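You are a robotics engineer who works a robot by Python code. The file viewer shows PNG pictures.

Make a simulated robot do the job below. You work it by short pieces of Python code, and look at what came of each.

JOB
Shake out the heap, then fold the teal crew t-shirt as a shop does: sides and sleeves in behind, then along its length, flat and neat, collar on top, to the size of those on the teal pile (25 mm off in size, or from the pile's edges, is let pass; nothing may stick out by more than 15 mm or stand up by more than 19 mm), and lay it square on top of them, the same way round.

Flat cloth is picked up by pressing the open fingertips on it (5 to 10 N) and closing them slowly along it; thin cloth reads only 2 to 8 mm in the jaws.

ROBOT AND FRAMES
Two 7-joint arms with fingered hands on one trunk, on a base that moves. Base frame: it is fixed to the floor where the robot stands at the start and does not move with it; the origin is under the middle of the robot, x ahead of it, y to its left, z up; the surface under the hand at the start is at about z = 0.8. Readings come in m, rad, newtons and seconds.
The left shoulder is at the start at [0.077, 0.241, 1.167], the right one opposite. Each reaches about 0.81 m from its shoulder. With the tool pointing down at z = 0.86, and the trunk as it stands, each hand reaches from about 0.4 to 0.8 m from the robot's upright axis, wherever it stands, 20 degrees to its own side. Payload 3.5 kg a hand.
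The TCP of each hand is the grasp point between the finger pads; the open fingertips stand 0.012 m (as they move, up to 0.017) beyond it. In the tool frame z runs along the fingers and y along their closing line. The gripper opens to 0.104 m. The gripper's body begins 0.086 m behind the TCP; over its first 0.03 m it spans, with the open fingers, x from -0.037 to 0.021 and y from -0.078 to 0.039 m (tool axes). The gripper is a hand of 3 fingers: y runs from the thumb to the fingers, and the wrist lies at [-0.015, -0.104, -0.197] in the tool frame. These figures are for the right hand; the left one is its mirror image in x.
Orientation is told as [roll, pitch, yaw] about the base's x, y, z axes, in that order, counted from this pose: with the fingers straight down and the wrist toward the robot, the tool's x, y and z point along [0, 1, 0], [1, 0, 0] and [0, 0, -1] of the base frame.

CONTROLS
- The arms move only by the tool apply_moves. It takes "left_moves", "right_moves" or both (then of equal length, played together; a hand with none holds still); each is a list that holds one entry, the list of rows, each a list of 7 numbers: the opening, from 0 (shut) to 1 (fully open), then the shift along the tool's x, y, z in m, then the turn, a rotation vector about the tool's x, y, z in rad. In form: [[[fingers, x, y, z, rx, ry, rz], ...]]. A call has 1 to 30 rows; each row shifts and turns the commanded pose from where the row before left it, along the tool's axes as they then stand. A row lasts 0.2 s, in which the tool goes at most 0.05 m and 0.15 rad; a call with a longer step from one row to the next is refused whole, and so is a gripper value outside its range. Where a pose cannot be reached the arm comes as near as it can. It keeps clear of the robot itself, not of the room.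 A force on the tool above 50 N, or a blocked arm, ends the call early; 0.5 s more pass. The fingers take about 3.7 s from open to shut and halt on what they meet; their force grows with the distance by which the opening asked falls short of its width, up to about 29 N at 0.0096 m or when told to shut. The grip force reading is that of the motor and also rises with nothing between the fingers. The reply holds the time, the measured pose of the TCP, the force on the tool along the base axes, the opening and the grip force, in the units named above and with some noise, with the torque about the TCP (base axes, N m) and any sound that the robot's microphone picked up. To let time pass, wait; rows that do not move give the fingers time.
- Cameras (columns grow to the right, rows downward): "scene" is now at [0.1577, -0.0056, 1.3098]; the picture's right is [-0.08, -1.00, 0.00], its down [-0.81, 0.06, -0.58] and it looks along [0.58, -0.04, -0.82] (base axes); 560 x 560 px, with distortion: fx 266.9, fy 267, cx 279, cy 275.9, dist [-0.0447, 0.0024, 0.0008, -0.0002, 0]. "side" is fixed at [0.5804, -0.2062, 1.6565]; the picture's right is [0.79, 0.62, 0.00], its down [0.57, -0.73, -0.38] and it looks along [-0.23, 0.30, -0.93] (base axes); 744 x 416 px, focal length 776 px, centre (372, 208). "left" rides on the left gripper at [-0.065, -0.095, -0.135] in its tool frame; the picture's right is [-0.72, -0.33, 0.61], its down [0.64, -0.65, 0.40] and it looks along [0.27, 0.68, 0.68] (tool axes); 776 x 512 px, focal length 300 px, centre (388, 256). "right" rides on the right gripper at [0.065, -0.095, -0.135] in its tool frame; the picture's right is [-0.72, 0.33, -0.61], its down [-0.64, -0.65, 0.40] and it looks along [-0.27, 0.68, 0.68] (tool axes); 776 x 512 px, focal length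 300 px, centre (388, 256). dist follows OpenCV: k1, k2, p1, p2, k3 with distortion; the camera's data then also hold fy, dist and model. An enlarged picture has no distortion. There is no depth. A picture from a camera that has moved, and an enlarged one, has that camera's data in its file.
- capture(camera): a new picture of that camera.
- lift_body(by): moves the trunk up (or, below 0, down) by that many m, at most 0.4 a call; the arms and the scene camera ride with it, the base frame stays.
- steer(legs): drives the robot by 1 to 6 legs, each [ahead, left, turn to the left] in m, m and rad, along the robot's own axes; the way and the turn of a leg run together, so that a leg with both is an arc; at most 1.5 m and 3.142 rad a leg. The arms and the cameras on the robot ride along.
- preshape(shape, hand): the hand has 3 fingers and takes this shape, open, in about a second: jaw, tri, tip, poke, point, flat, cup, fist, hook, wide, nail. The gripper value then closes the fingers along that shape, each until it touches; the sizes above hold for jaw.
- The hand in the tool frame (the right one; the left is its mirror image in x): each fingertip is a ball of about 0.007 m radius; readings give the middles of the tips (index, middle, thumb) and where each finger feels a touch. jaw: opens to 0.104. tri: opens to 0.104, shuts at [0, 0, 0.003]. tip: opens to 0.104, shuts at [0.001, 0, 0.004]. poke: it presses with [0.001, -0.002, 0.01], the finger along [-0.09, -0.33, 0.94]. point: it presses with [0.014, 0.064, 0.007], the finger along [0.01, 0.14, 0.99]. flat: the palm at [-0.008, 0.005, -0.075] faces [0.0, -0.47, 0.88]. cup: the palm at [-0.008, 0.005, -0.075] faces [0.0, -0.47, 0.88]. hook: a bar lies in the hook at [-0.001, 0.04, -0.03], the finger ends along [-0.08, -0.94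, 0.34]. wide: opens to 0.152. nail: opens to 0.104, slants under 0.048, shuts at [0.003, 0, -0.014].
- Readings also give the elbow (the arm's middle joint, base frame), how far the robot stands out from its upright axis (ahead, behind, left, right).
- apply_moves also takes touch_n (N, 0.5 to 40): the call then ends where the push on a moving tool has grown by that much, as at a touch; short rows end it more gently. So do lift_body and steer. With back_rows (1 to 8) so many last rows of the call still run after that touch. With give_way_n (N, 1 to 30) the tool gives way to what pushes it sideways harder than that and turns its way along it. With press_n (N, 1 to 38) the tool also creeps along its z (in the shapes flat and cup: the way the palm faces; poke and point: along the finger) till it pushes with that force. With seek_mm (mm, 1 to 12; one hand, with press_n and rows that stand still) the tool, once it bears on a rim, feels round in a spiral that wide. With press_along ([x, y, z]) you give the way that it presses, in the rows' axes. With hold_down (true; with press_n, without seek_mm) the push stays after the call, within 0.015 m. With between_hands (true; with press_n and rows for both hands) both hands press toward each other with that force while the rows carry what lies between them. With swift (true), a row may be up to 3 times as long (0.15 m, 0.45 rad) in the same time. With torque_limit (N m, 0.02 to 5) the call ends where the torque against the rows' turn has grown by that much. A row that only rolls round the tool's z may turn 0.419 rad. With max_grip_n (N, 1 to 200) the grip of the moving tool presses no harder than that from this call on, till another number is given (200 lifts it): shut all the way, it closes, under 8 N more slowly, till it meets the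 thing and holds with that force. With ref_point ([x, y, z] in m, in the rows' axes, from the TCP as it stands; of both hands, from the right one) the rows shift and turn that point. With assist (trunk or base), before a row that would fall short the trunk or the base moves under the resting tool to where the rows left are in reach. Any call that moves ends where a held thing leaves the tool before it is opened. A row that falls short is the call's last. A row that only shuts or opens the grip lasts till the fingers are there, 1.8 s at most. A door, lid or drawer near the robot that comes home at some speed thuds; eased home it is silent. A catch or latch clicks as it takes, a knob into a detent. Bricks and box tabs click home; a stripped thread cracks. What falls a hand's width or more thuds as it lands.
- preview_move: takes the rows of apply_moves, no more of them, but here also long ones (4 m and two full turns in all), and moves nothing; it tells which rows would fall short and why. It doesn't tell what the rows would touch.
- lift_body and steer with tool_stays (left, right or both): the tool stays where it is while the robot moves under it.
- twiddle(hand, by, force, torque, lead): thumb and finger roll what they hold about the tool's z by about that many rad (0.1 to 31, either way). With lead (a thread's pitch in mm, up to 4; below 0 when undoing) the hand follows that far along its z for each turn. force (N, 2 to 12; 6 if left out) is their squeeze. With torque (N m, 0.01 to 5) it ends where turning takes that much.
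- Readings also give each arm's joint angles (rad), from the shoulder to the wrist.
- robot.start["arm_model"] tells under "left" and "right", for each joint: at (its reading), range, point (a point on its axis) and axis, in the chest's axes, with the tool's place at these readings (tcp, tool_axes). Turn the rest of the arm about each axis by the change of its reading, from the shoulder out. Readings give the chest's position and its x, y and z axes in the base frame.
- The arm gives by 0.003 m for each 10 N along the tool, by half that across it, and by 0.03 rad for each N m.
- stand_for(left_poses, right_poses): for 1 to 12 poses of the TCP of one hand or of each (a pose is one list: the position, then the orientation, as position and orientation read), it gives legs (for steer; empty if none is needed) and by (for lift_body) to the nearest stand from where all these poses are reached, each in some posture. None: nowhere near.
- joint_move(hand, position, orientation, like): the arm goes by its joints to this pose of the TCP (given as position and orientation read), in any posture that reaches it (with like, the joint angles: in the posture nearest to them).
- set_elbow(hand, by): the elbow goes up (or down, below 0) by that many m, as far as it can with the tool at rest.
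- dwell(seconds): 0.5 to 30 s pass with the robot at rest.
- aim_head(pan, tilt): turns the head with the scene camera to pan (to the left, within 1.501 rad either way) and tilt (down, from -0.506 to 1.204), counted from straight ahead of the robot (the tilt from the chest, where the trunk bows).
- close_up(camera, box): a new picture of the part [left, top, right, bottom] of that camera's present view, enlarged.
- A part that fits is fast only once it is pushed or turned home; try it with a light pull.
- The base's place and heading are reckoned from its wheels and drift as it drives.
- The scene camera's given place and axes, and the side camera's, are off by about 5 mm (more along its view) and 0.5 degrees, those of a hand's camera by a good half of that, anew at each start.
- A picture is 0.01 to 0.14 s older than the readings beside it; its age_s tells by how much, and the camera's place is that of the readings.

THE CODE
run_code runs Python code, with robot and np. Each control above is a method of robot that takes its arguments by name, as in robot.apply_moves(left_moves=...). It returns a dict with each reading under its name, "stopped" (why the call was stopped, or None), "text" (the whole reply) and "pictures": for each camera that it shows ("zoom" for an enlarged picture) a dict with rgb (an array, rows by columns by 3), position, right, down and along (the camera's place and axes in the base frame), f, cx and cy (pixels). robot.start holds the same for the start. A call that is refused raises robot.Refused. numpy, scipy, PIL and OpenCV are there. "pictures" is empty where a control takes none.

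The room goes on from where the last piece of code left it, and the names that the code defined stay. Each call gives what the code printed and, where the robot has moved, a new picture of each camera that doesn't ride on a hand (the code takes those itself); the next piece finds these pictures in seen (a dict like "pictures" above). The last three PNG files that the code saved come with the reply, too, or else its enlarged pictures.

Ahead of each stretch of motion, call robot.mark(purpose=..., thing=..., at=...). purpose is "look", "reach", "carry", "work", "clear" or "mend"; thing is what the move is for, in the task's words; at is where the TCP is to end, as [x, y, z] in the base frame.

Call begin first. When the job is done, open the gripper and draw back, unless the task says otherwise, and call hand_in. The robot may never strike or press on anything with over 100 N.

Request:
begin()

```text
The code runs in /workdir/runs/start0.
t: 0.0
left_position: [0.4793, 0.1516, 1.0331]
left_orientation: [-0.002, 0.0, -0.002]
left_force: [0.0, 0.0, 0.0]
left_ft_torque: [0.0, 0.0, 0.0]
left_grip_width: 0.1036
left_finger_force: 0.0
left_shape: jaw
left_fingertips: [[-0.0063, 0.0575, 0.0039], [0.0107, 0.0592, 0.004], [-0.0001, -0.0592, 0.0012]]
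left_joint angles: [1.635, 0.763, -1.225, 2.206, 1.038, -1.707, 1.311]
left_elbow: [0.313, 0.429, 1.154]
right_position: [0.4799, -0.29, 1.0605]
right_orientation: [0.0, 0.0, -0.002]
right_force: [0.0, 0.0, 0.0]
right_ft_torque: [0.0, 0.0, 0.0]
right_grip_width: 0.1036
right_finger_force: 0.0
right_shape: jaw
right_fingertips: [[0.0061, 0.058, 0.0018], [-0.0107, 0.0592, 0.0046], [-0.0002, -0.0592, 0.0015]]
right_joint angles: [1.161, 0.991, -0.513, 2.183, -2.072, 1.803, -2.335]
right_elbow: [0.239, -0.485, 1.092]
trunk travel left (down, up): [-0.264, 0.49]
robot x, y, heading: [-0.0043, -0.0005, -0.001]
stands out: [0.56, 0.24, 0.5, 0.56]
chest position: [0.057, 0.0, 1.1697]
chest axes: [[0.9874, 0.0, -0.1583], [0.0, 1.0, 0.0], [0.1583, 0.0, 0.9874]]
head pan, tilt: [-0.075, 0.956]
at 0 s; pictures: scene, side
```

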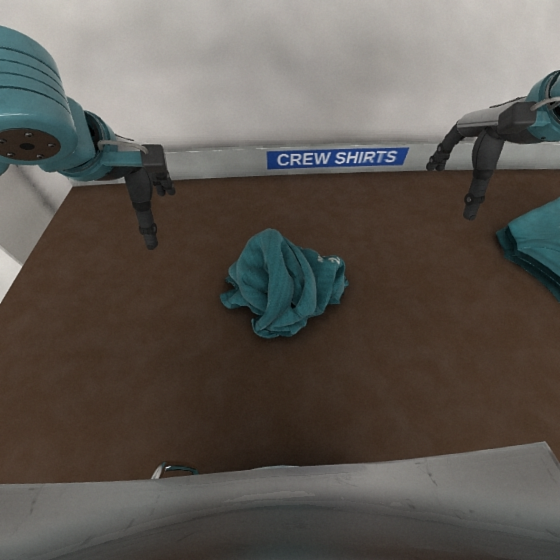

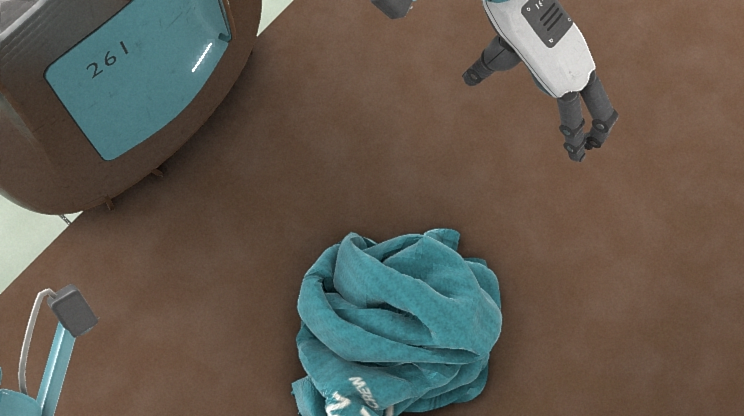

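```python
import numpy as np, cv2, os, json
from PIL import Image
print(robot.start.keys())
for k,v in robot.start['pictures'].items():
    print(k,{a:(b if a!='rgb' else b.shape) for a,b in v.items()})
print(robot.start['arm_model'])
print([m for m in dir(robot) if not m.startswith('_')])
def save(p,name,scale=1):
    im=Image.fromarray(p['rgb'] if isinstance(p,dict) else p)
    if scale!=1: im=im.resize((int(im.width*scale),int(im.height*scale)),Image.LANCZOS)
    im.save(name)
r=robot.capture(camera='left'); pl=r['pictures']['left']; save(pl,'l.png')
r=robot.capture(camera='right'); pr=r['pictures']['right']; save(pr,'r.png')
print(r['text'])
r=robot.close_up(camera='scene',box=[200,200,370,370]); save(r['pictures']['zoom'],'z.png')
print({a:(b if a!='rgb' else b.shape) for a,b in r['pictures']['zoom'].items()})
```

```text
dict_keys(['stopped', 'text', 't', 'left_position', 'left_orientation', 'left_force', 'left_ft_torque', 'left_grip_width', 'left_finger_force', 'left_shape', 'left_fingertips', 'left_joint angles', 'left_elbow', 'right_position', 'right_orientation', 'right_force', 'right_ft_torque', 'right_grip_width', 'right_finger_force', 'right_shape', 'right_fingertips', 'right_joint angles', 'right_elbow', 'trunk travel left (down, up)', 'robot x, y, heading', 'stands out', 'chest position', 'chest axes', 'head pan, tilt', 'pictures', 'arm_model'])
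scene {'position': array([ 0.1577, -0.0056,  1.3098]), 'right': array([-0.0756, -0.9971,  0.    ]), 'down': array([-0.8144,  0.0617, -0.577 ]), 'along': array([ 0.5754, -0.0436, -0.8167]), 'f': 266.9, 'cx': 279.0, 'cy': 275.9, 'fy': 267.0, 'dist': array([-0.0447,  0.0024,  0.0008, -0.0002,  0.    ]), 'model': 'radial', 'age_s': 0.118, 'rgb': (560, 560, 3)}
right {'position': array([ 0.3855, -0.2251,  1.1945]), 'right': array([ 0.3246, -0.7193,  0.6141]), 'down': array([-0.6529, -0.6402, -0.4048]), 'along': array([ 0.6844, -0.2695, -0.6775]), 'f': 299.9, 'cx': 388.0, 'cy': 256.0, 'age_s': 0.111, 'rgb': (512, 776, 3)}
left {'position': array([0.3844, 0.0877, 1.1671]), 'right': array([-0.3264, -0.7205, -0.6119]), 'down': array([-0.6516,  0.6404, -0.4065]), 'along': array([ 0.6847,  0.266 , -0.6785]), 'f': 299.9, 'cx': 388.0, 'cy': 256.0, 'age_s': 0.127, 'rgb': (512, 776, 3)}
side {'position': array([ 0.5804, -0.2062,  1.6565]), 'right': array([0.7857, 0.6186, 0.    ]), 'down': array([ 0.5732, -0.7281, -0.376 ]), 'along': array([-0.2326,  0.2954, -0.9266]), 'f': 776.3, 'cx': 372.0, 'cy': 208.0, 'age_s': 0.118, 'rgb': (416, 744, 3)}
{'left': {'at': [1.63555, 0.76271, -1.22452, 2.20557, 1.03795, -1.70676, 1.31144], 'range': [[-1.15192, 2.96706], [-0.40143, 2.56563], [-2.56563, 2.56563], [0.03491, 2.51327], [-2.86234, 2.86234], [-2.00713, 2.00713], [-3.00197, 3.00197]], 'point': [[0.02, 0.1735, 0.0], [0.02, 0.2405, 0.0], [0.0853, 0.303, 0.0042], [0.2556, 0.4294, 0.025], [0.2898, 0.3485, 0.0575], [0.3043, 0.1673, 0.1102], [0.3439, 0.1671, 0.0721]], 'axis': [[0.0, -1.0, 0.0], [-0.0647, 0.0, 0.9979], [-0.7214, -0.6909, -0.0468], [0.2948, -0.2454, -0.9235], [-0.0767, 0.9573, -0.2788], [-0.6706, -0.2565, -0.696], [-0.7206, 0.0026, 0.6933]], 'slides': [False, False, False, False, False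, False, False], 'tcp': [0.4386, 0.1516, -0.068], 'tool_axes': [[0.0018, 1.0, -0.0018], [0.9874, -0.0015, 0.1582], [0.1582, -0.0021, -0.9874]]}, 'right': {'at': [1.16099, 0.991, -0.51365, 2.18428, -2.07171, 1.80205, -2.33577], 'range': [[-1.15192, 2.96706], [-0.40143, 2.56563], [-2.56563, 2.56563], [0.03491, 2.51327], [-2.86234, 2.86234], [-2.00713, 2.00713], [-3.00197, 3.00197]], 'point': [[0.02, -0.1735, 0.0], [0.02, -0.2405, 0.0], [0.0655, -0.3162, -0.0198], [0.1923, -0.4851, -0.0476], [0.2431, -0.4378, 0.0152], [0.3004, -0.305, 0.1373], [0.3401, -0.305, 0.0992]], 'axis': [[0.0, -1.0, 0.0], [-0.3985, 0.0, -0.9172], [0.5024, -0.8366, -0.2183], [-0.4725, -0.4771, 0.741], [0.3028, 0.7017, 0.6449], [-0.499, 0.6933, -0.52], [0.7209, -0.0008, -0.693]], 'slides': [False, False, False, False, False, False, False], 'tcp': [0.4349, -0.29, -0.0408], 'tool_axes': [[0.0013, 1.0, 0.0001], [0.9873, -0.0013, 0.1587], [0.1587, -0.0001, -0.9873]]}}
['Refused', 'start']
taken
{'position': array([ 0.1577, -0.0056,  1.3098]), 'right': array([-0.0756, -0.9971,  0.    ]), 'down': array([-0.8144,  0.0617, -0.577 ]), 'along': array([ 0.5754, -0.0436, -0.8167]), 'f': 870.9, 'cx': 259.9, 'cy': 249.9, 'age_s': 0.118, 'rgb': (560, 560, 3)}
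at 0 s; pictures: l.png, r.png, z.png
```

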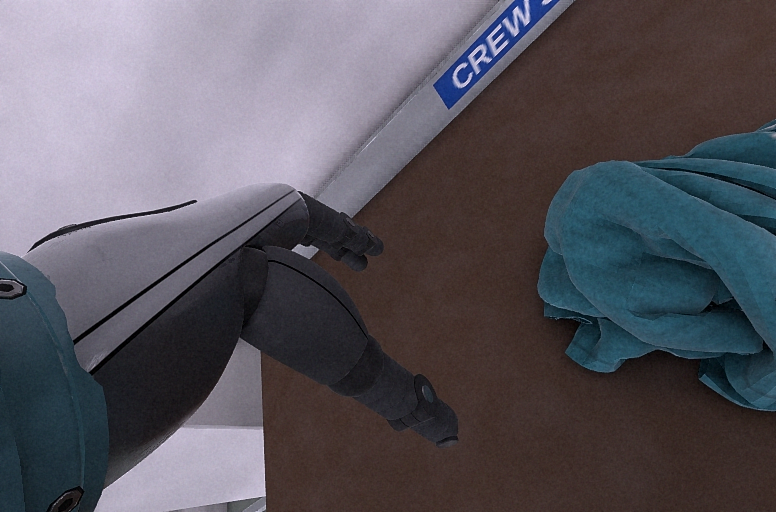

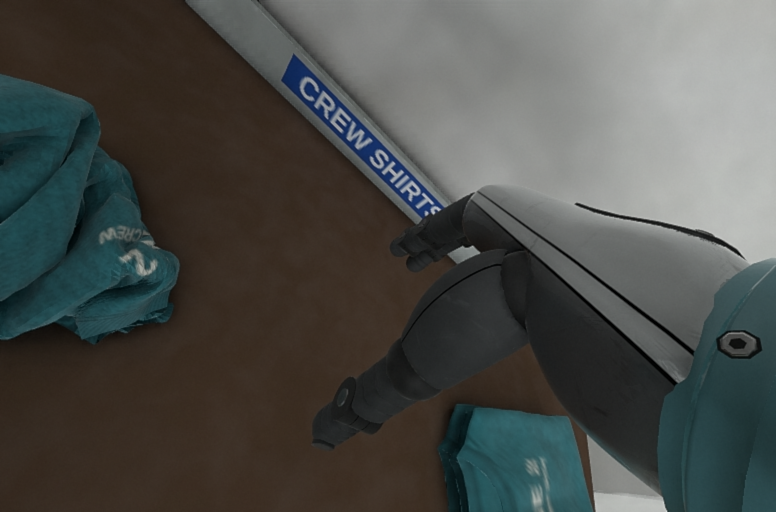

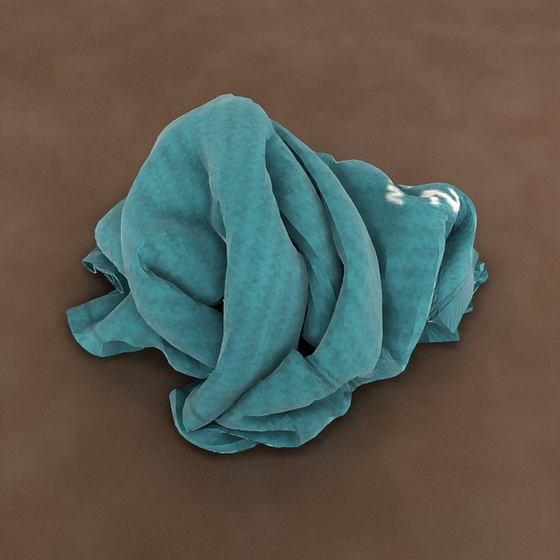

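```python
def ray(p,u,v):
    if 'dist' in p:
        K=np.array([[p['f'],0,p['cx']],[0,p.get('fy',p['f']),p['cy']],[0,0,1]])
        x,y=cv2.undistortPoints(np.array([[[u,v]]],float),K,np.array(p['dist']))[0,0]
    else:
        x=(u-p['cx'])/p['f']; y=(v-p['cy'])/p['f']
    d=p['along']+x*p['right']+y*p['down']
    return np.array(p['position']),d/np.linalg.norm(d)
def hit(p,u,v,z=0.8):
    o,d=ray(p,u,v); return o+d*(z-o[2])/d[2]
def proj(p,P):
    P=np.asarray(P,float); q=P-p['position']
    x=q@p['right']; y=q@p['down']; z=q@p['along']
    x=x/z;y=y/z
    if 'dist' in p:
        k1,k2,p1,p2,k3=p['dist']; r2=x*x+y*y
        f=1+k1*r2+k2*r2*r2+k3*r2**3
        x,y=x*f+2*p1*x*y+p2*(r2+2*x*x), y*f+p1*(r2+2*y*y)+2*p2*x*y
    return np.stack([p['cx']+p['f']*x,p['cy']+p.get('fy',p['f'])*y],-1)
def tri(obs):
    A=np.zeros((3,3));b=np.zeros(3)
    for p,u,v in obs:
        o,d=ray(p,u,v);M=np.eye(3)-np.outer(d,d);A+=M;b+=M@o
    X=np.linalg.solve(A,b)
    res=[np.linalg.norm(np.cross(X-ray(p,u,v)[0],ray(p,u,v)[1])) for p,u,v in obs]
    return X,np.round(res,4)
def ortho(p,x0,x1,y0,y1,z=0.8,res=0.001,name=None,grid=0.05):
    # top view: up = +x, left = +y
    xs=np.arange(x1,x0,-res); ys=np.arange(y1,y0,-res)
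    Y,X=np.meshgrid(ys,xs)
    P=np.stack([X,Y,np.full_like(X,z)],-1)
    uv=proj(p,P).astype(np.float32)
    im=cv2.remap(p['rgb'],uv[...,0],uv[...,1],cv2.INTER_CUBIC)
    raw=im.copy()
    if grid:
        for x in np.arange(np.ceil(x0/grid)*grid,x1,grid):
            r=int(round((x1-x)/res))
            ov=im.copy(); cv2.line(ov,(0,r),(im.shape[1],r),(255,255,0),1); im=cv2.addWeighted(ov,0.25,im,0.75,0)
            cv2.putText(im,'%.2f'%x,(2,r-2),cv2.FONT_HERSHEY_SIMPLEX,0.38,(255,255,0),1,cv2.LINE_AA)
        for y in np.arange(np.ceil(y0/grid)*grid,y1,grid):
            c=int(round((y1-y)/res))
            ov=im.copy(); cv2.line(ov,(c,0),(c,im.shape[0]),(255,255,0),1); im=cv2.addWeighted(ov,0.25,im,0.75,0)
            cv2.putText(im,'%.2f'%y,(c-16,12),cv2.FONT_HERSHEY_SIMPLEX,0.38,(255,255,0),1,cv2.LINE_AA)
    if name: Image.fromarray(im).save(name)
    return raw
np.set_printoptions(precision=4,suppress=True)
S0=robot.start['pictures']['scene']; SD0=robot.start['pictures']['side']; L0=pl; R0=pr
robot.mark(purpose='look',thing='teal pile',at=[0.48,-0.29,1.06])
r=robot.aim_head(pan=-0.85,tilt=0.85)
print(r['text'])
S1=robot.capture(camera='scene')['pictures']['scene']
save(S1,'s1.png',1.6)
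```

```text
t: 1.5
left_position: [0.4793, 0.1516, 1.0331]
left_orientation: [-0.002, 0.0, -0.002]
left_force: [-0.1, 0.1, 0.2]
left_ft_torque: [-0.01, -0.01, -0.01]
left_grip_width: 0.1036
left_finger_force: 0.0
left_shape: jaw
left_fingertips: [[-0.0063, 0.0575, 0.0039], [0.0107, 0.0592, 0.004], [-0.0001, -0.0592, 0.0012]]
left_joint angles: [1.635, 0.763, -1.225, 2.206, 1.038, -1.707, 1.311]
left_elbow: [0.313, 0.429, 1.154]
right_position: [0.4799, -0.29, 1.0605]
right_orientation: [0.0, 0.0, -0.002]
right_force: [0.2, 0.0, 0.1]
right_ft_torque: [0.0, 0.03, 0.01]
right_grip_width: 0.1036
right_finger_force: 0.1
right_shape: jaw
right_fingertips: [[0.0061, 0.058, 0.0018], [-0.0107, 0.0592, 0.0046], [-0.0002, -0.0592, 0.0015]]
right_joint angles: [1.161, 0.991, -0.513, 2.183, -2.072, 1.803, -2.335]
right_elbow: [0.239, -0.485, 1.092]
trunk travel left (down, up): [-0.264, 0.49]
robot x, y, heading: [-0.0043, -0.0005, -0.001]
stands out: [0.56, 0.24, 0.5, 0.56]
chest position: [0.057, 0.0, 1.1697]
chest axes: [[0.9874, 0.0, -0.1583], [0.0, 1.0, 0.0], [0.1583, 0.0, 0.9874]]
head pan, tilt: [-0.85, 0.848]
at 2 s; pictures: scene, side, s1.png
```

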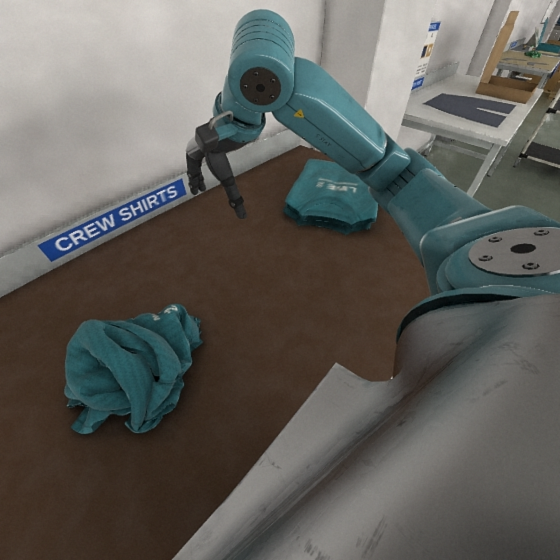

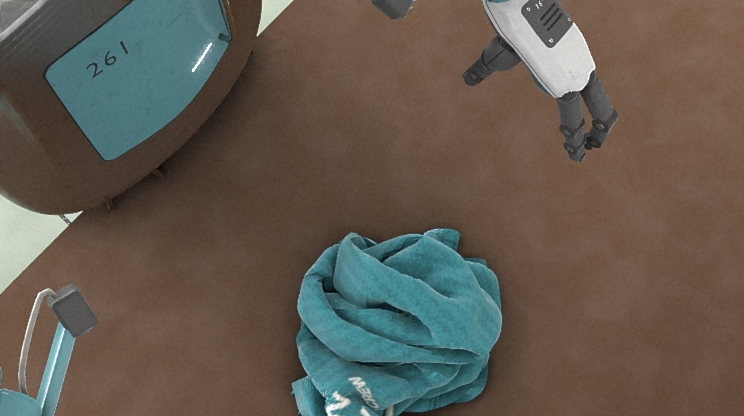

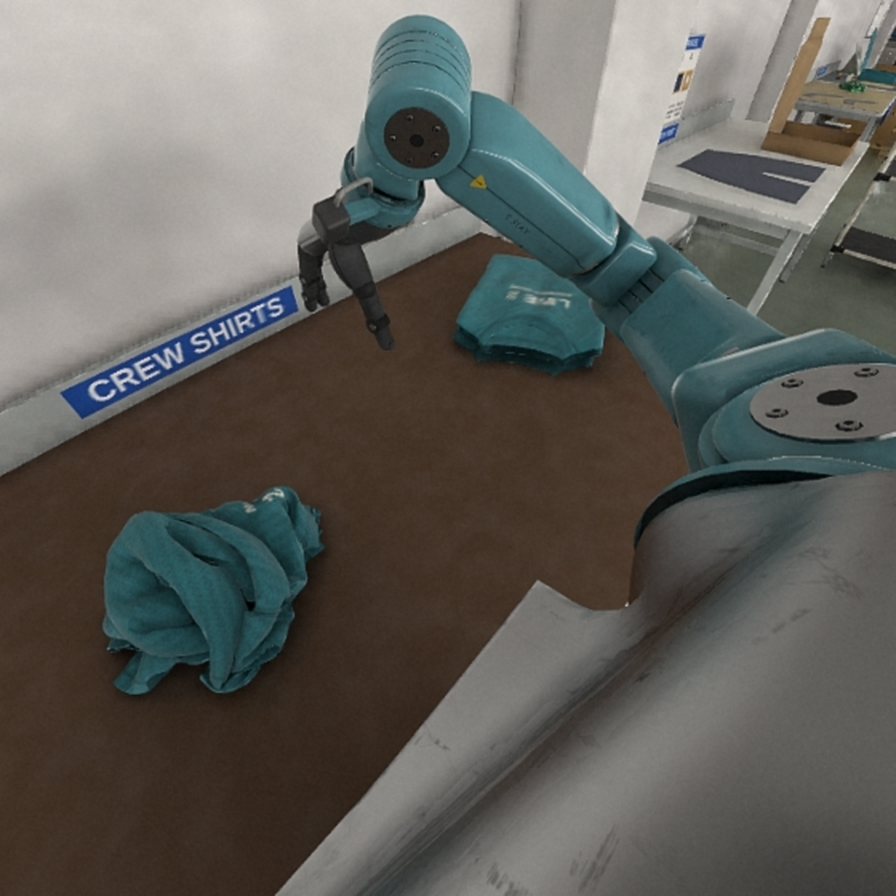

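```python
r=robot.close_up(camera='scene',box=[270,135,390,255]); ZP=r['pictures']['zoom']; save(ZP,'zp.png',1.6)
ortho(S1,0.1,0.95,-1.15,0.3,z=0.8,res=0.0013,name='o1.png',grid=0.1)
ortho(S0,0.1,0.95,-0.8,0.65,z=0.8,res=0.0013,name='o2.png',grid=0.1);
```

```text
at 2 s; pictures: zp.png, o1.png, o2.png
```

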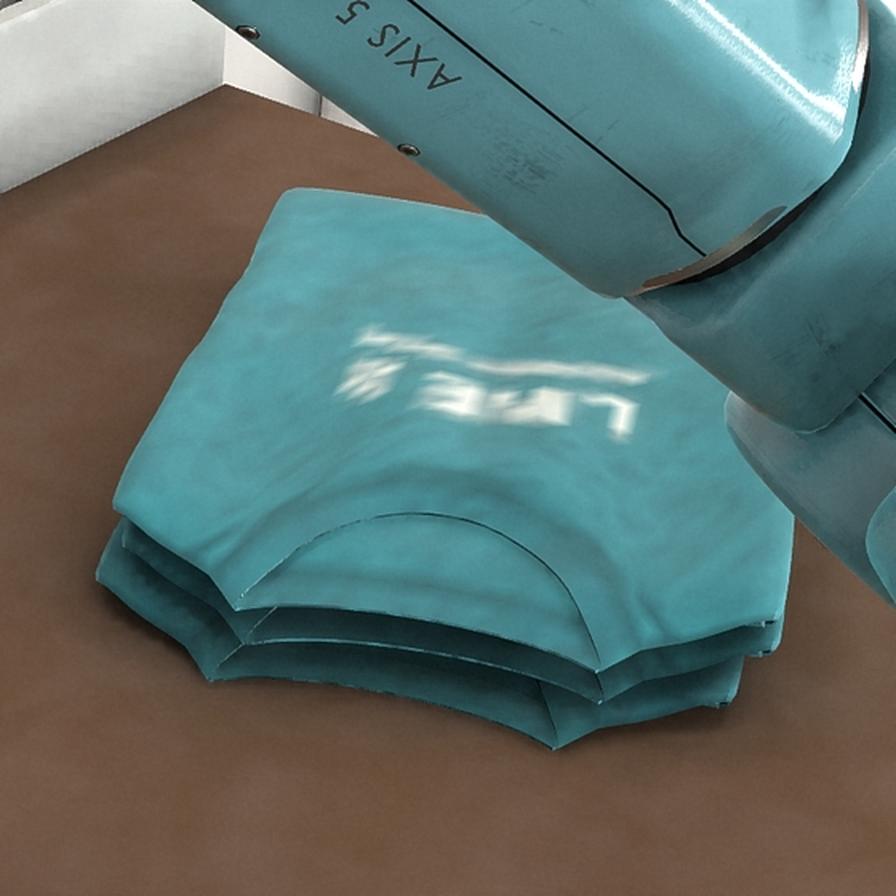

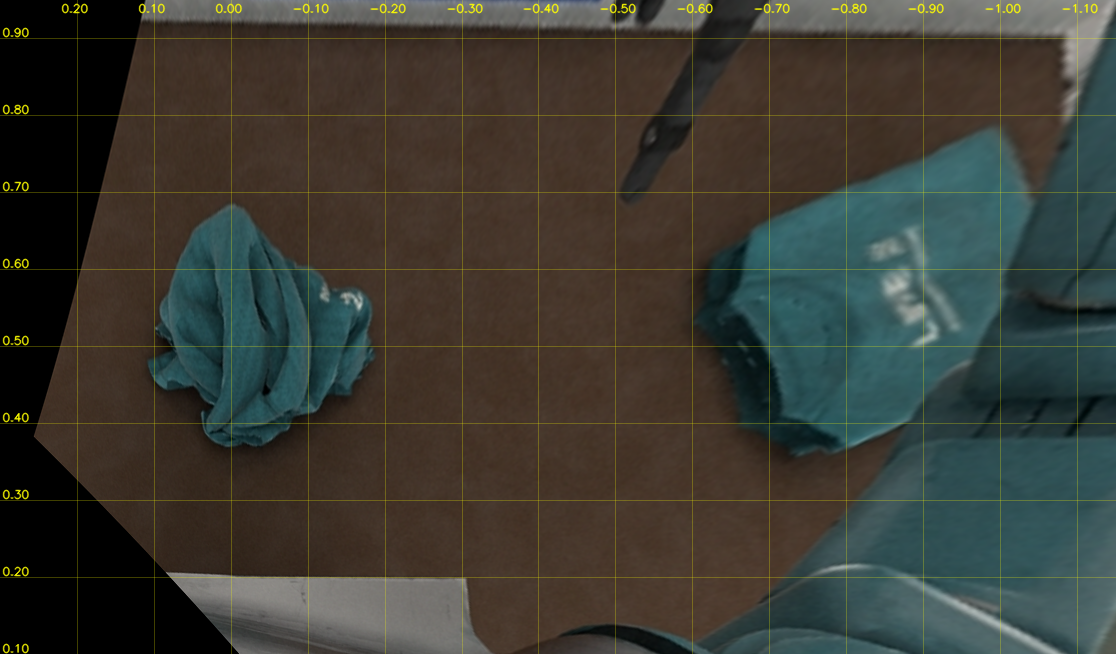

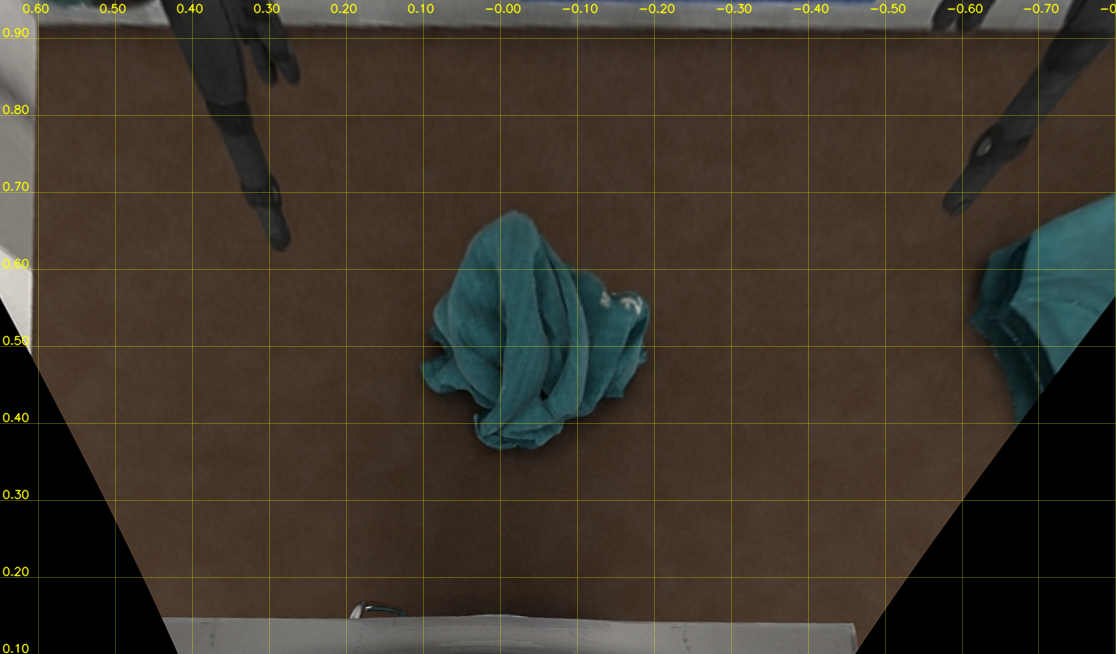

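```python
r=robot.close_up(camera='side',box=[270,200,530,416]); Za=r['pictures']['zoom']; save(Za,'a.png',1.3)
r=robot.close_up(camera='right',box=[0,120,240,360]); Zb=r['pictures']['zoom']; save(Zb,'b.png',1.3)
r=robot.close_up(camera='scene',box=[50,285,220,455]); Zc=r['pictures']['zoom']; save(Zc,'c.png',1.6)
for uv in [(0,293),(75,220),(262,32),(296,0)]: print(hit(SD0,*uv))
for uv in [(0,0),(744,0),(744,416),(0,416)]: print('side fov',hit(SD0,*uv))
```

```text
[ 0.0969 -0.2777  0.8   ]
[ 0.0988 -0.1626  0.8   ]
[0.098  0.1733 0.8   ]
[0.1001 0.2397 0.8   ]
side fov [-0.2106 -0.0049  0.8   ]
side fov [0.5704 0.6099 0.8   ]
side fov [0.8284 0.1246 0.8   ]
side fov [ 0.2006 -0.3697  0.8   ]
at 2 s; pictures: a.png, b.png, c.png
```

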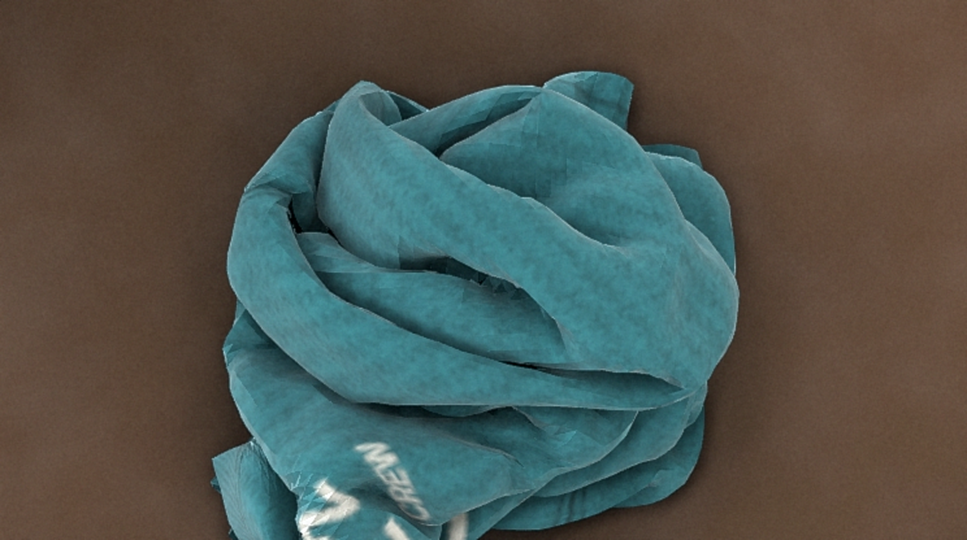

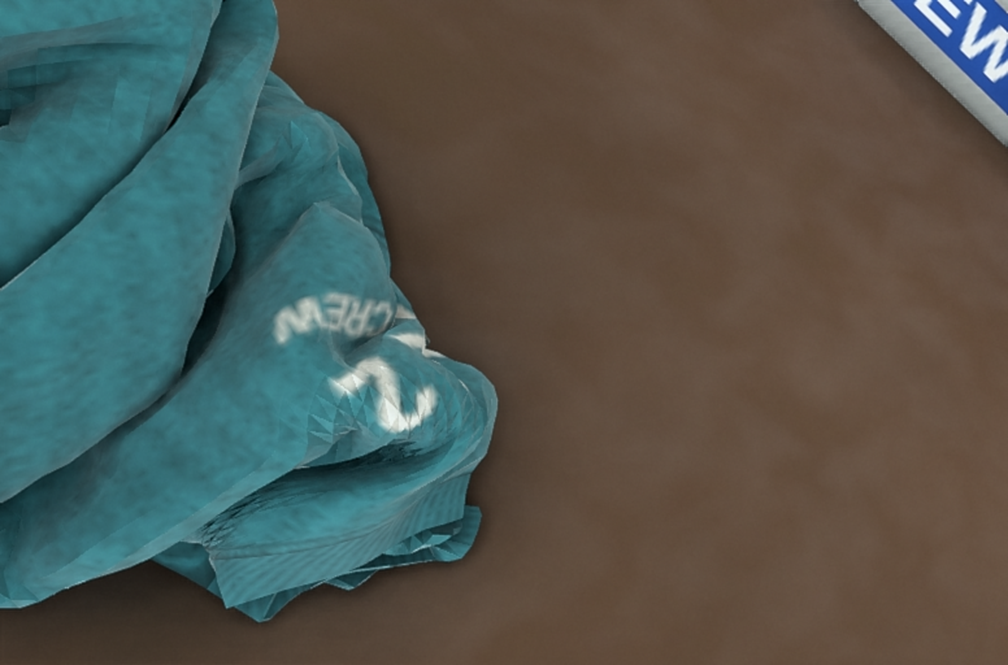

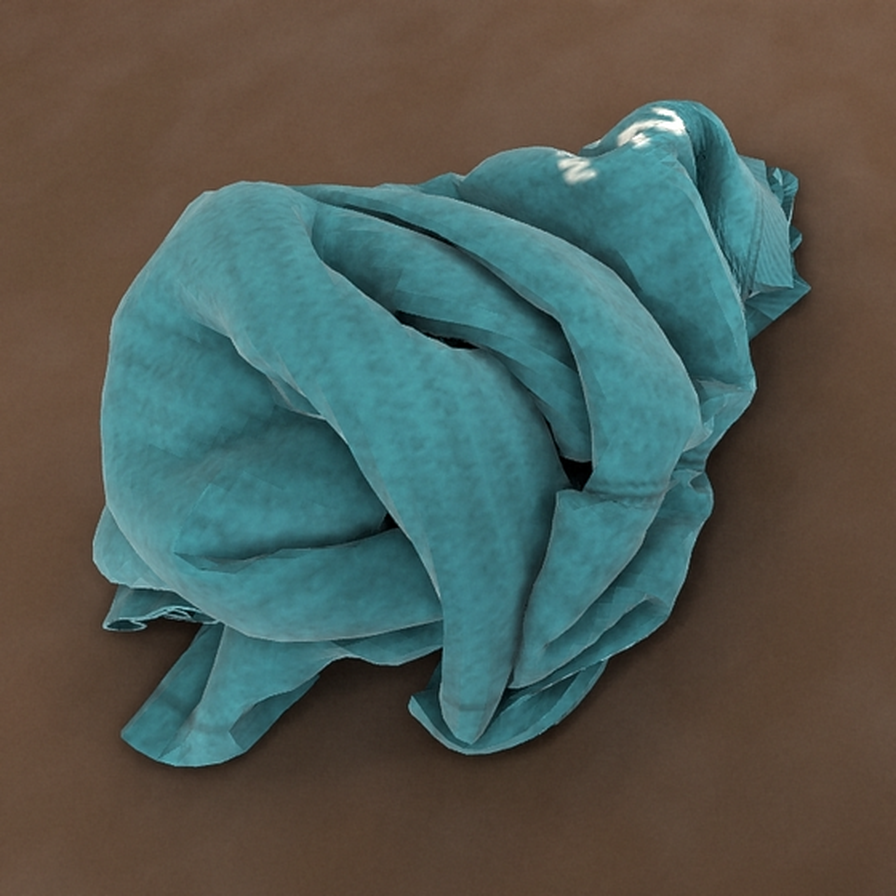

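```python
from scipy.spatial.transform import Rotation as Rot, Slerp
print('collar corner',tri([(Zb,225/1.3,605/1.3),(Za,212/1.3,457/1.3)]))
print('W',tri([(Zb,285/1.3,325/1.3),(Za,368/1.3,450/1.3),(Zc,578/1.6,172/1.6)]))
print('seam',tri([(Za,247/1.3,190/1.3),(Zc,665/1.6,490/1.6)]), tri([(Za,298/1.3,232/1.3),(Zc,560/1.6,490/1.6)]))
print('fold',tri([(Za,223/1.3,350/1.3),(Zc,755/1.6,390/1.6),(Zb,10/1.3,605/1.3)]))
print('tip',tri([(Za,362/1.3,82/1.3),(Zc,465/1.6,745/1.6)]))
print('tip2',tri([(Za,632/1.3,80/1.3),(Zc,122/1.6,738/1.6)]))
r=robot.close_up(camera='right',box=[420,380,620,512]); Zr=r['pictures']['zoom']; save(Zr,'a.png',1.3)
r=robot.close_up(camera='right',box=[40,230,200,360]); Zd=r['pictures']['zoom']; save(Zd,'b.png',1.3)
r=robot.close_up(camera='scene',box=[130,295,220,400]); Ze=r['pictures']['zoom']; save(Ze,'c.png',1.6)
```

```text
collar corner (array([ 0.4297, -0.1511,  0.8339]), array([0.0001, 0.0001]))
W (array([ 0.4873, -0.1133,  0.8921]), array([0.0006, 0.0023, 0.0028]))
seam (array([ 0.3747, -0.0616,  0.868 ]), array([0.0023, 0.0023])) (array([ 0.4032, -0.0493,  0.8597]), array([0.0094, 0.0094]))
fold (array([ 0.4042, -0.1117,  0.8233]), array([0.0026, 0.002 , 0.0026]))
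tip (array([0.3731, 0.023 , 0.8281]), array([0.0034, 0.0034]))
tip2 (array([0.4672, 0.1017, 0.8172]), array([0.0014, 0.0014]))
at 2 s; pictures: a.png, b.png, c.png
```

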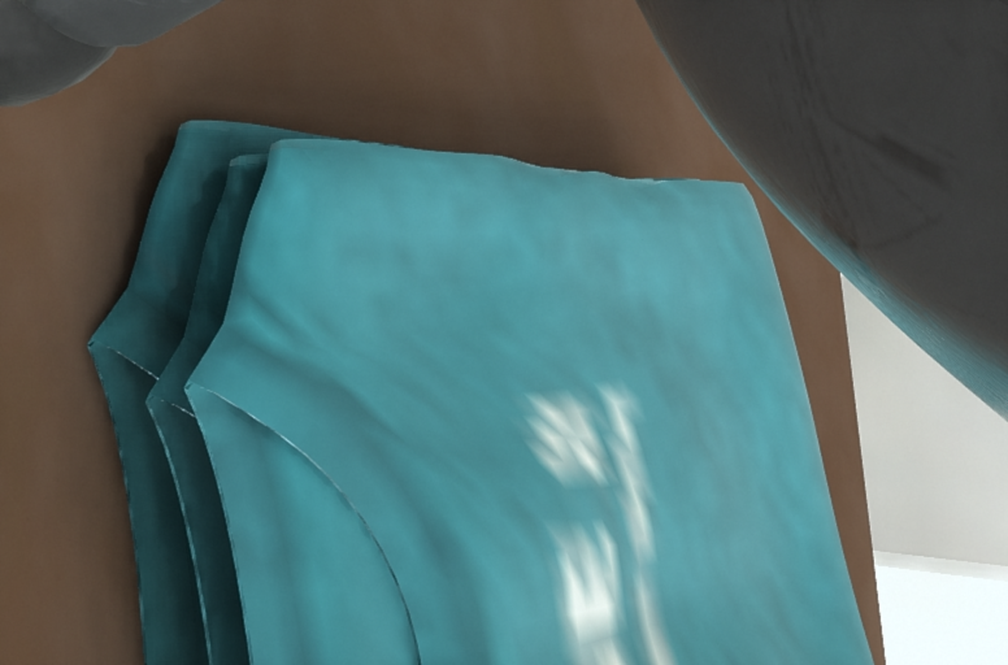

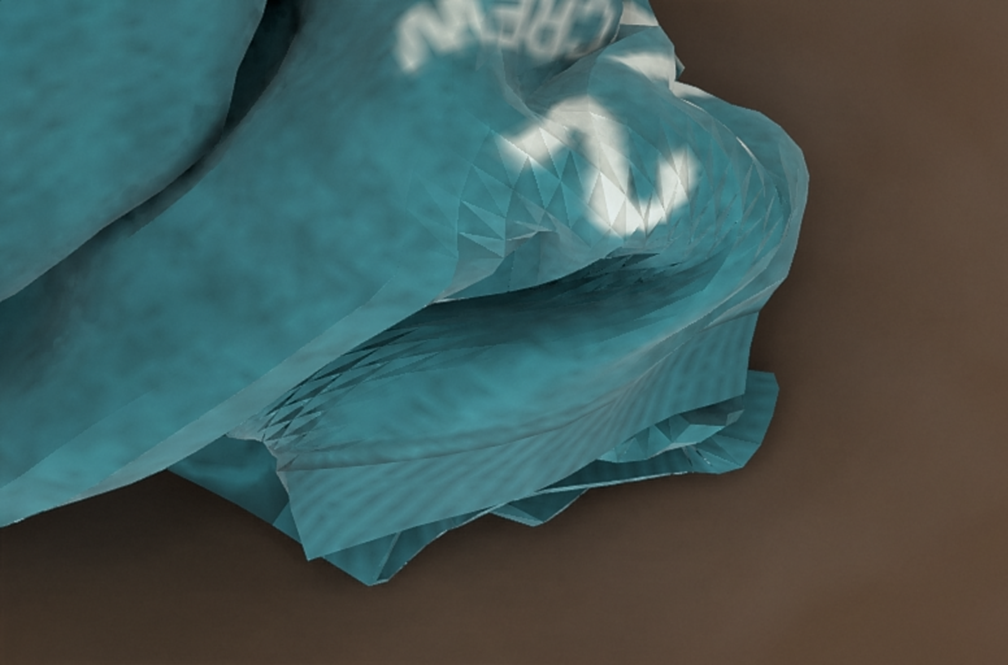

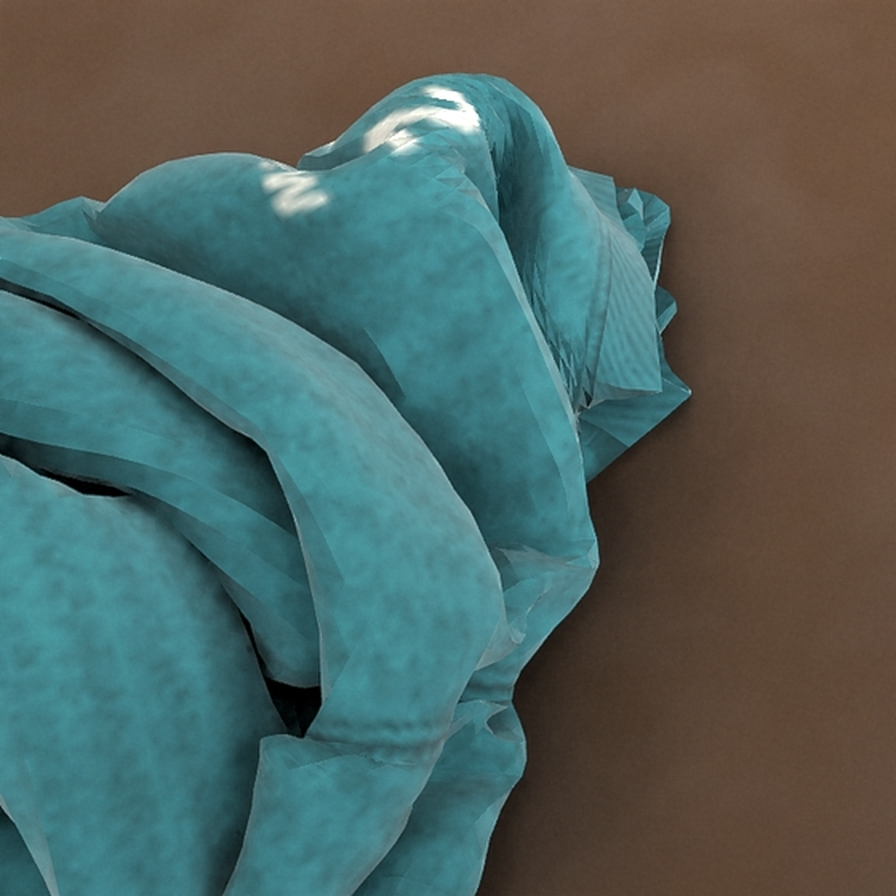

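```python
k=1.3;m=1.6
pc={}
pc['neck_far']=tri([(Zr,187/k,387/k),(ZP,237/m,610/m)])
pc['sh_far']=tri([(Zr,275/k,143/k),(ZP,114/m,507/m)])
pc['fold_far']=tri([(Zr,745/k,184/k),(ZP,287/m,190/m)])
pc['neck_far_bot']=tri([(Zr,89/k,346/k),(ZP,211/m,681/m)])
pc['sh_far_bot']=tri([(Zr,181/k,124/k),(ZP,96/m,578/m)])
for a,b in pc.items(): print(a,b)
z=pc['neck_far'][0][2]
for uv in [(237,610),(600,670),(114,507),(778,620),(287,190),(480,213),(794,520)]: print(uv,hit(ZP,uv[0]/m,uv[1]/m,z))
ortho(ZP,0.25,0.8,-1.05,-0.5,z=z,res=0.0007,name='o1.png')
AM=robot.start['arm_model']
R0m=np.array([[0,1,0],[1,0,0],[0,0,-1]],float).T
def RPY(r,p,y): return Rot.from_euler('xyz',[r,p,y]).as_matrix()@R0m
def toRPY(R): return Rot.from_matrix(R@R0m.T).as_euler('xyz')
def fk(h,q,cp,ca,pts=False):
    M=AM[h];R=np.eye(3);t=np.zeros(3);J=[]
    for i in range(7):
        a=np.array(M['axis'][i]);a/=np.linalg.norm(a);p=np.array(M['point'][i])
        J.append((R@p+t,R@a))
        Ri=Rot.from_rotvec(a*(q[i]-M['at'][i])).as_matrix()
        t=R@(p-Ri@p)+t;R=R@Ri
    C=np.array(ca).T
    P=C@(R@np.array(M['tcp'])+t)+cp;Rt=C@R@np.array(M['tool_axes']).T
    if pts: return P,Rt,[(C@p+cp,C@a) for p,a in J]
    return P,Rt
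st=robot.start
for h in ['left','right']:
    P,R,J=fk(h,st[h+'_joint angles'],st['chest position'],st['chest axes'],True);print(P,toRPY(R));print(np.array([j[0] for j in J]))
for L,Rr in [([0.32,0,0.81,0,0,-1.57],[0.70,0,0.81,0,0,1.57]),([0.70,0,0.81,0,0,-1.57],[0.32,0,0.81,0,0,1.57]),([0.75,0.3,0.81,0,0,0],[0.75,-0.3,0.81,0,0,0]),([0.27,0.3,0.81,0,0,0],[0.27,-0.3,0.81,0,0,0])]:
    print(L,Rr,robot.stand_for(left_poses=[L],right_poses=[Rr])['text'])
```

```text
neck_far (array([ 0.5333, -0.6214,  0.824 ]), array([0.0001, 0.0001]))
sh_far (array([ 0.6143, -0.6362,  0.8323]), array([0.0003, 0.0003]))
fold_far (array([ 0.7497, -0.9432,  0.829 ]), array([0.0031, 0.0031]))
neck_far_bot (array([ 0.5421, -0.6182,  0.7837]), array([0.0001, 0.0001]))
sh_far_bot (array([ 0.6212, -0.6322,  0.7934]), array([0.0003, 0.0003]))
(237, 610) [ 0.5333 -0.6212  0.824 ]
(600, 670) [ 0.3963 -0.687   0.824 ]
(114, 507) [ 0.6223 -0.6456  0.824 ]
(778, 620) [ 0.3577 -0.7659  0.824 ]
(287, 190) [ 0.7516 -0.9461  0.824 ]
(480, 213) [ 0.6558 -0.9937  0.824 ]
(794, 520) [ 0.3876 -0.8379  0.824 ]
[0.4791 0.1518 1.0327] [-0.0012  0.001  -0.0019]
[[0.0767 0.1735 1.1665]
 [0.0767 0.2405 1.1665]
 [0.1419 0.303  1.1603]
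 [0.3133 0.4295 1.1538]
 [0.3522 0.3485 1.1804]
 [0.3749 0.1673 1.23  ]
 [0.4079 0.1671 1.1861]]
[ 0.4801 -0.2904  1.0607] [ 0.0004  0.0001 -0.0037]
[[ 0.0767 -0.1735  1.1665]
 [ 0.0767 -0.2405  1.1665]
 [ 0.1185 -0.3162  1.1398]
 [ 0.2393 -0.4851  1.0923]
 [ 0.2995 -0.4379  1.1463]
 [ 0.3756 -0.3053  1.2579]
 [ 0.4087 -0.3054  1.2139]]
[0.32, 0, 0.81, 0, 0, -1.57] [0.7, 0, 0.81, 0, 0, 1.57] legs: [[0.0, 0.075, 0.0], [0.0, 0.0, 0.524]]
by: 0.0
[0.7, 0, 0.81, 0, 0, -1.57] [0.32, 0, 0.81, 0, 0, 1.57] legs: [[0.0, -0.075, 0.0], [0.0, 0.0, -0.524]]
by: 0.0
[0.75, 0.3, 0.81, 0, 0, 0] [0.75, -0.3, 0.81, 0, 0, 0] legs: []
by: -0.2
[0.27, 0.3, 0.81, 0, 0, 0] [0.27, -0.3, 0.81, 0, 0, 0] legs: []
by: 0.1
at 2 s; pictures: scene, side, o1.png
```

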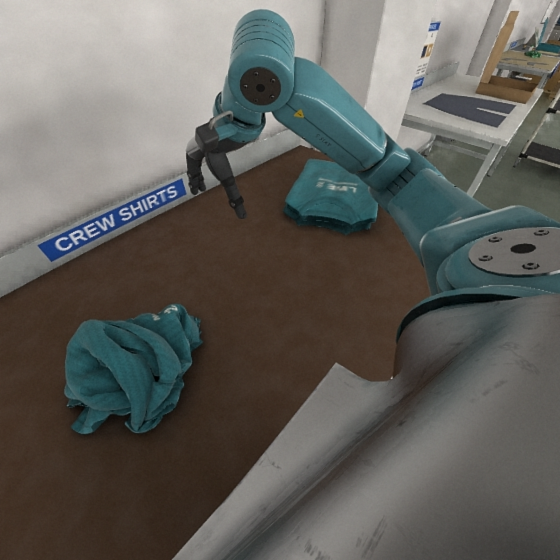

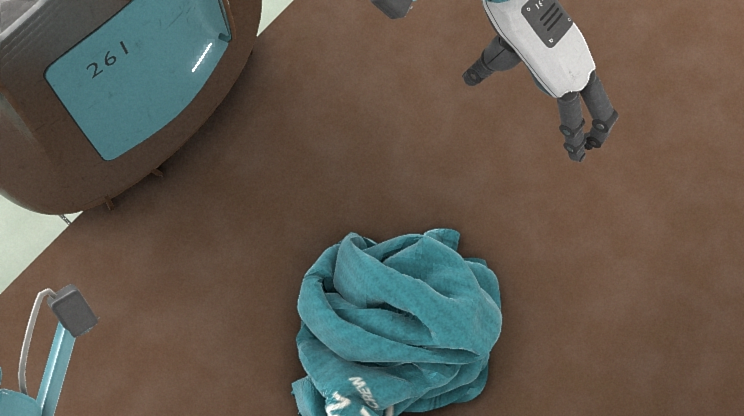

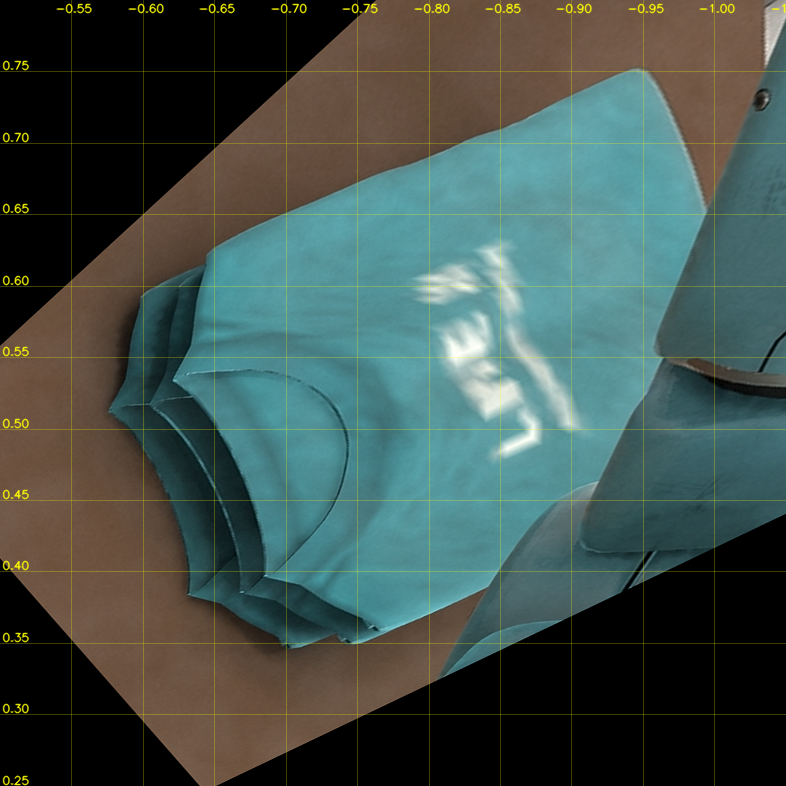

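```python
ST={}
def upd(r):
    for k_,v in r.items():
        if k_ not in('pictures','text'): ST[k_]=v
    return r
upd(robot.start)
G={'left':1.0,'right':1.0}
def pose(h): return np.array(ST[h+'_position'],float),RPY(*ST[h+'_orientation'])
def torows(h,seq,start=None):
    P,R=start if start is not None else pose(h);rows=[]
    for p,r,g in seq:
        d=R.T@(np.asarray(p)-P);w=Rot.from_matrix(R.T@r).as_rotvec()
        rows.append([float(np.clip(g,0,1))]+[float(x) for x in d]+[float(x) for x in w]);P=np.asarray(p,float);R=r
    return rows
def nrows(h,wps,v=0.04,w=0.12):
    P,R=pose(h);n=0
    for p,o,g in wps:
        r=RPY(*o) if np.ndim(o)==1 else o
        n+=max(np.linalg.norm(np.array(p)-P)/v,Rot.from_matrix(R.T@r).magnitude()/w,1e-3);P=np.array(p,float);R=r
    return n
def path(h,wps,n=None,v=0.04,w=0.12,smooth=True):
    # waypoints (pos, rpy or R, grip) -> evenly timed absolute poses, corners rounded
    P,R=pose(h);Ps=[P];Rs=[R];gs=[G[h]];ts=[0]
    for p,o,g in wps:
        r=RPY(*o) if np.ndim(o)==1 else o
        ts.append(ts[-1]+max(np.linalg.norm(np.array(p)-Ps[-1])/v,Rot.from_matrix(Rs[-1].T@r).magnitude()/w,1e-3))
        Ps.append(np.array(p,float));Rs.append(r);gs.append(gs[-1] if g is None else g)
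    if n is None: n=int(np.ceil(ts[-1]))
    t=np.linspace(0,ts[-1],n+1);Ps=np.array(Ps)
    X=np.stack([np.interp(t,ts,Ps[:,i]) for i in range(3)],1)
    if smooth and n>2: X[1:-1]=0.25*X[:-2]+0.5*X[1:-1]+0.25*X[2:]
    RR=Slerp(ts,Rot.from_matrix(np.array(Rs)))(np.clip(t,0,ts[-1])).as_matrix();gg=np.interp(t,ts,gs)
    return [(X[i],RR[i],gg[i]) for i in range(1,n+1)]
def show(r,hs=('left','right')):
    print('t',r.get('t'),'stopped:',r['stopped'])
    for h in hs:
        print(h,ST[h+'_position'],ST[h+'_orientation'],'F',ST[h+'_force'],'w',ST[h+'_grip_width'],'gf',ST[h+'_finger_force'],'q',ST[h+'_joint angles'])
    known=('t:','left_','right_','trunk travel','robot x','stands out','chest','head pan')
    for l in r['text'].split('\n'):
        if not l.startswith(known) or 'touch' in l or 'mean' in l: print('  >',l)
def run(seqs,preview=False,quiet=False,**kw):
    rows={h:torows(h,s) for h,s in seqs.items()}
    n=len(next(iter(rows.values())))
    if preview:
        a={h+'_moves':[rw[:30]] for h,rw in rows.items()}
        r=robot.preview_move(**a);print('preview',n,'rows:',r['text']);return r
    for i in range(0,n,30):
        a={h+'_moves':[rw[i:i+30]] for h,rw in rows.items()}
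        r=upd(robot.apply_moves(**a,**kw))
        for h,rw in rows.items(): G[h]=rw[i:i+30][-1][0]
        if r['stopped']: break
    if not quiet: show(r,list(seqs))
    return r
def go(left=None,right=None,n=None,v=0.04,w=0.12,smooth=True,**kw):
    W={h:x for h,x in (('left',left),('right',right)) if x is not None}
    if n is None: n=int(np.ceil(max(nrows(h,x,v,w) for h,x in W.items())))
    return run({h:path(h,x,n,v,w,smooth) for h,x in W.items()},**kw)
def cap(c): return robot.capture(camera=c)['pictures'][c]
def zoom(c,box): return robot.close_up(camera=c,box=[int(round(b)) for b in box])['pictures']['zoom']
go(right=[([0.385,-0.075,0.95],[0,0,0.3],0.6),([0.385,-0.075,0.83],[0,0,0.3],0.6)],preview=True);
```

```text
preview 10 rows: every row is in reach
right fingertips at the last pose, as now bent (base frame): [[0.439, -0.052, 0.827], [0.445, -0.068, 0.826], [0.329, -0.093, 0.828]]
at 2 s; pictures: scene, side
```

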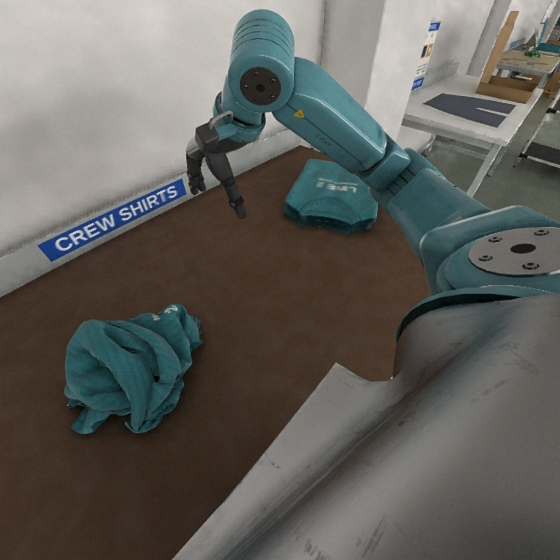

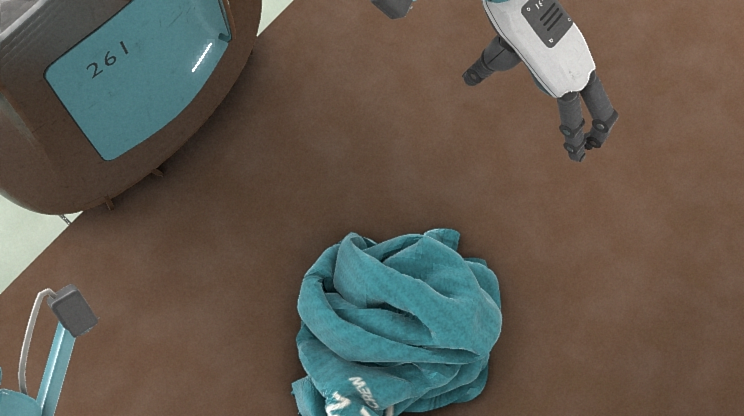

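```python
robot.mark(purpose='reach',thing='teal crew t-shirt (left shoulder)',at=[0.385,-0.075,0.83])
go(right=[([0.385,-0.085,0.95],[0,0,0.3],0.6)],v=0.03)
Rc=cap('right');save(Rc,'a.png',1.3)
u=proj(Rc,[0.39,-0.08,0.83]);print(u)
Zf=zoom('right',[u[0]-150,u[1]-130,u[0]+150,u[1]+110]);save(Zf,'b.png',1.3)
print(ST['chest position'],ST['right_fingertips'])
```

```text
t 3.8 stopped: None
right [0.3847, -0.0852, 0.9492] [-0.005, 0.0, 0.295] F [-0.5, -0.2, 0.2] w 0.0585 gf 0.0 q [1.295, 0.628, -1.243, 2.491, -2.398, 1.772, -1.831]
  > right joints allow a turn about the tool's z of: [5.061, -0.873]
[295.7381 344.    ]
[0.0567, 0.0, 1.1701] [[0.0062, 0.0354, 0.0045], [-0.0106, 0.0376, 0.0039], [0.0002, -0.0349, 0.0026]]
at 4 s; pictures: scene, side, a.png, b.png
```

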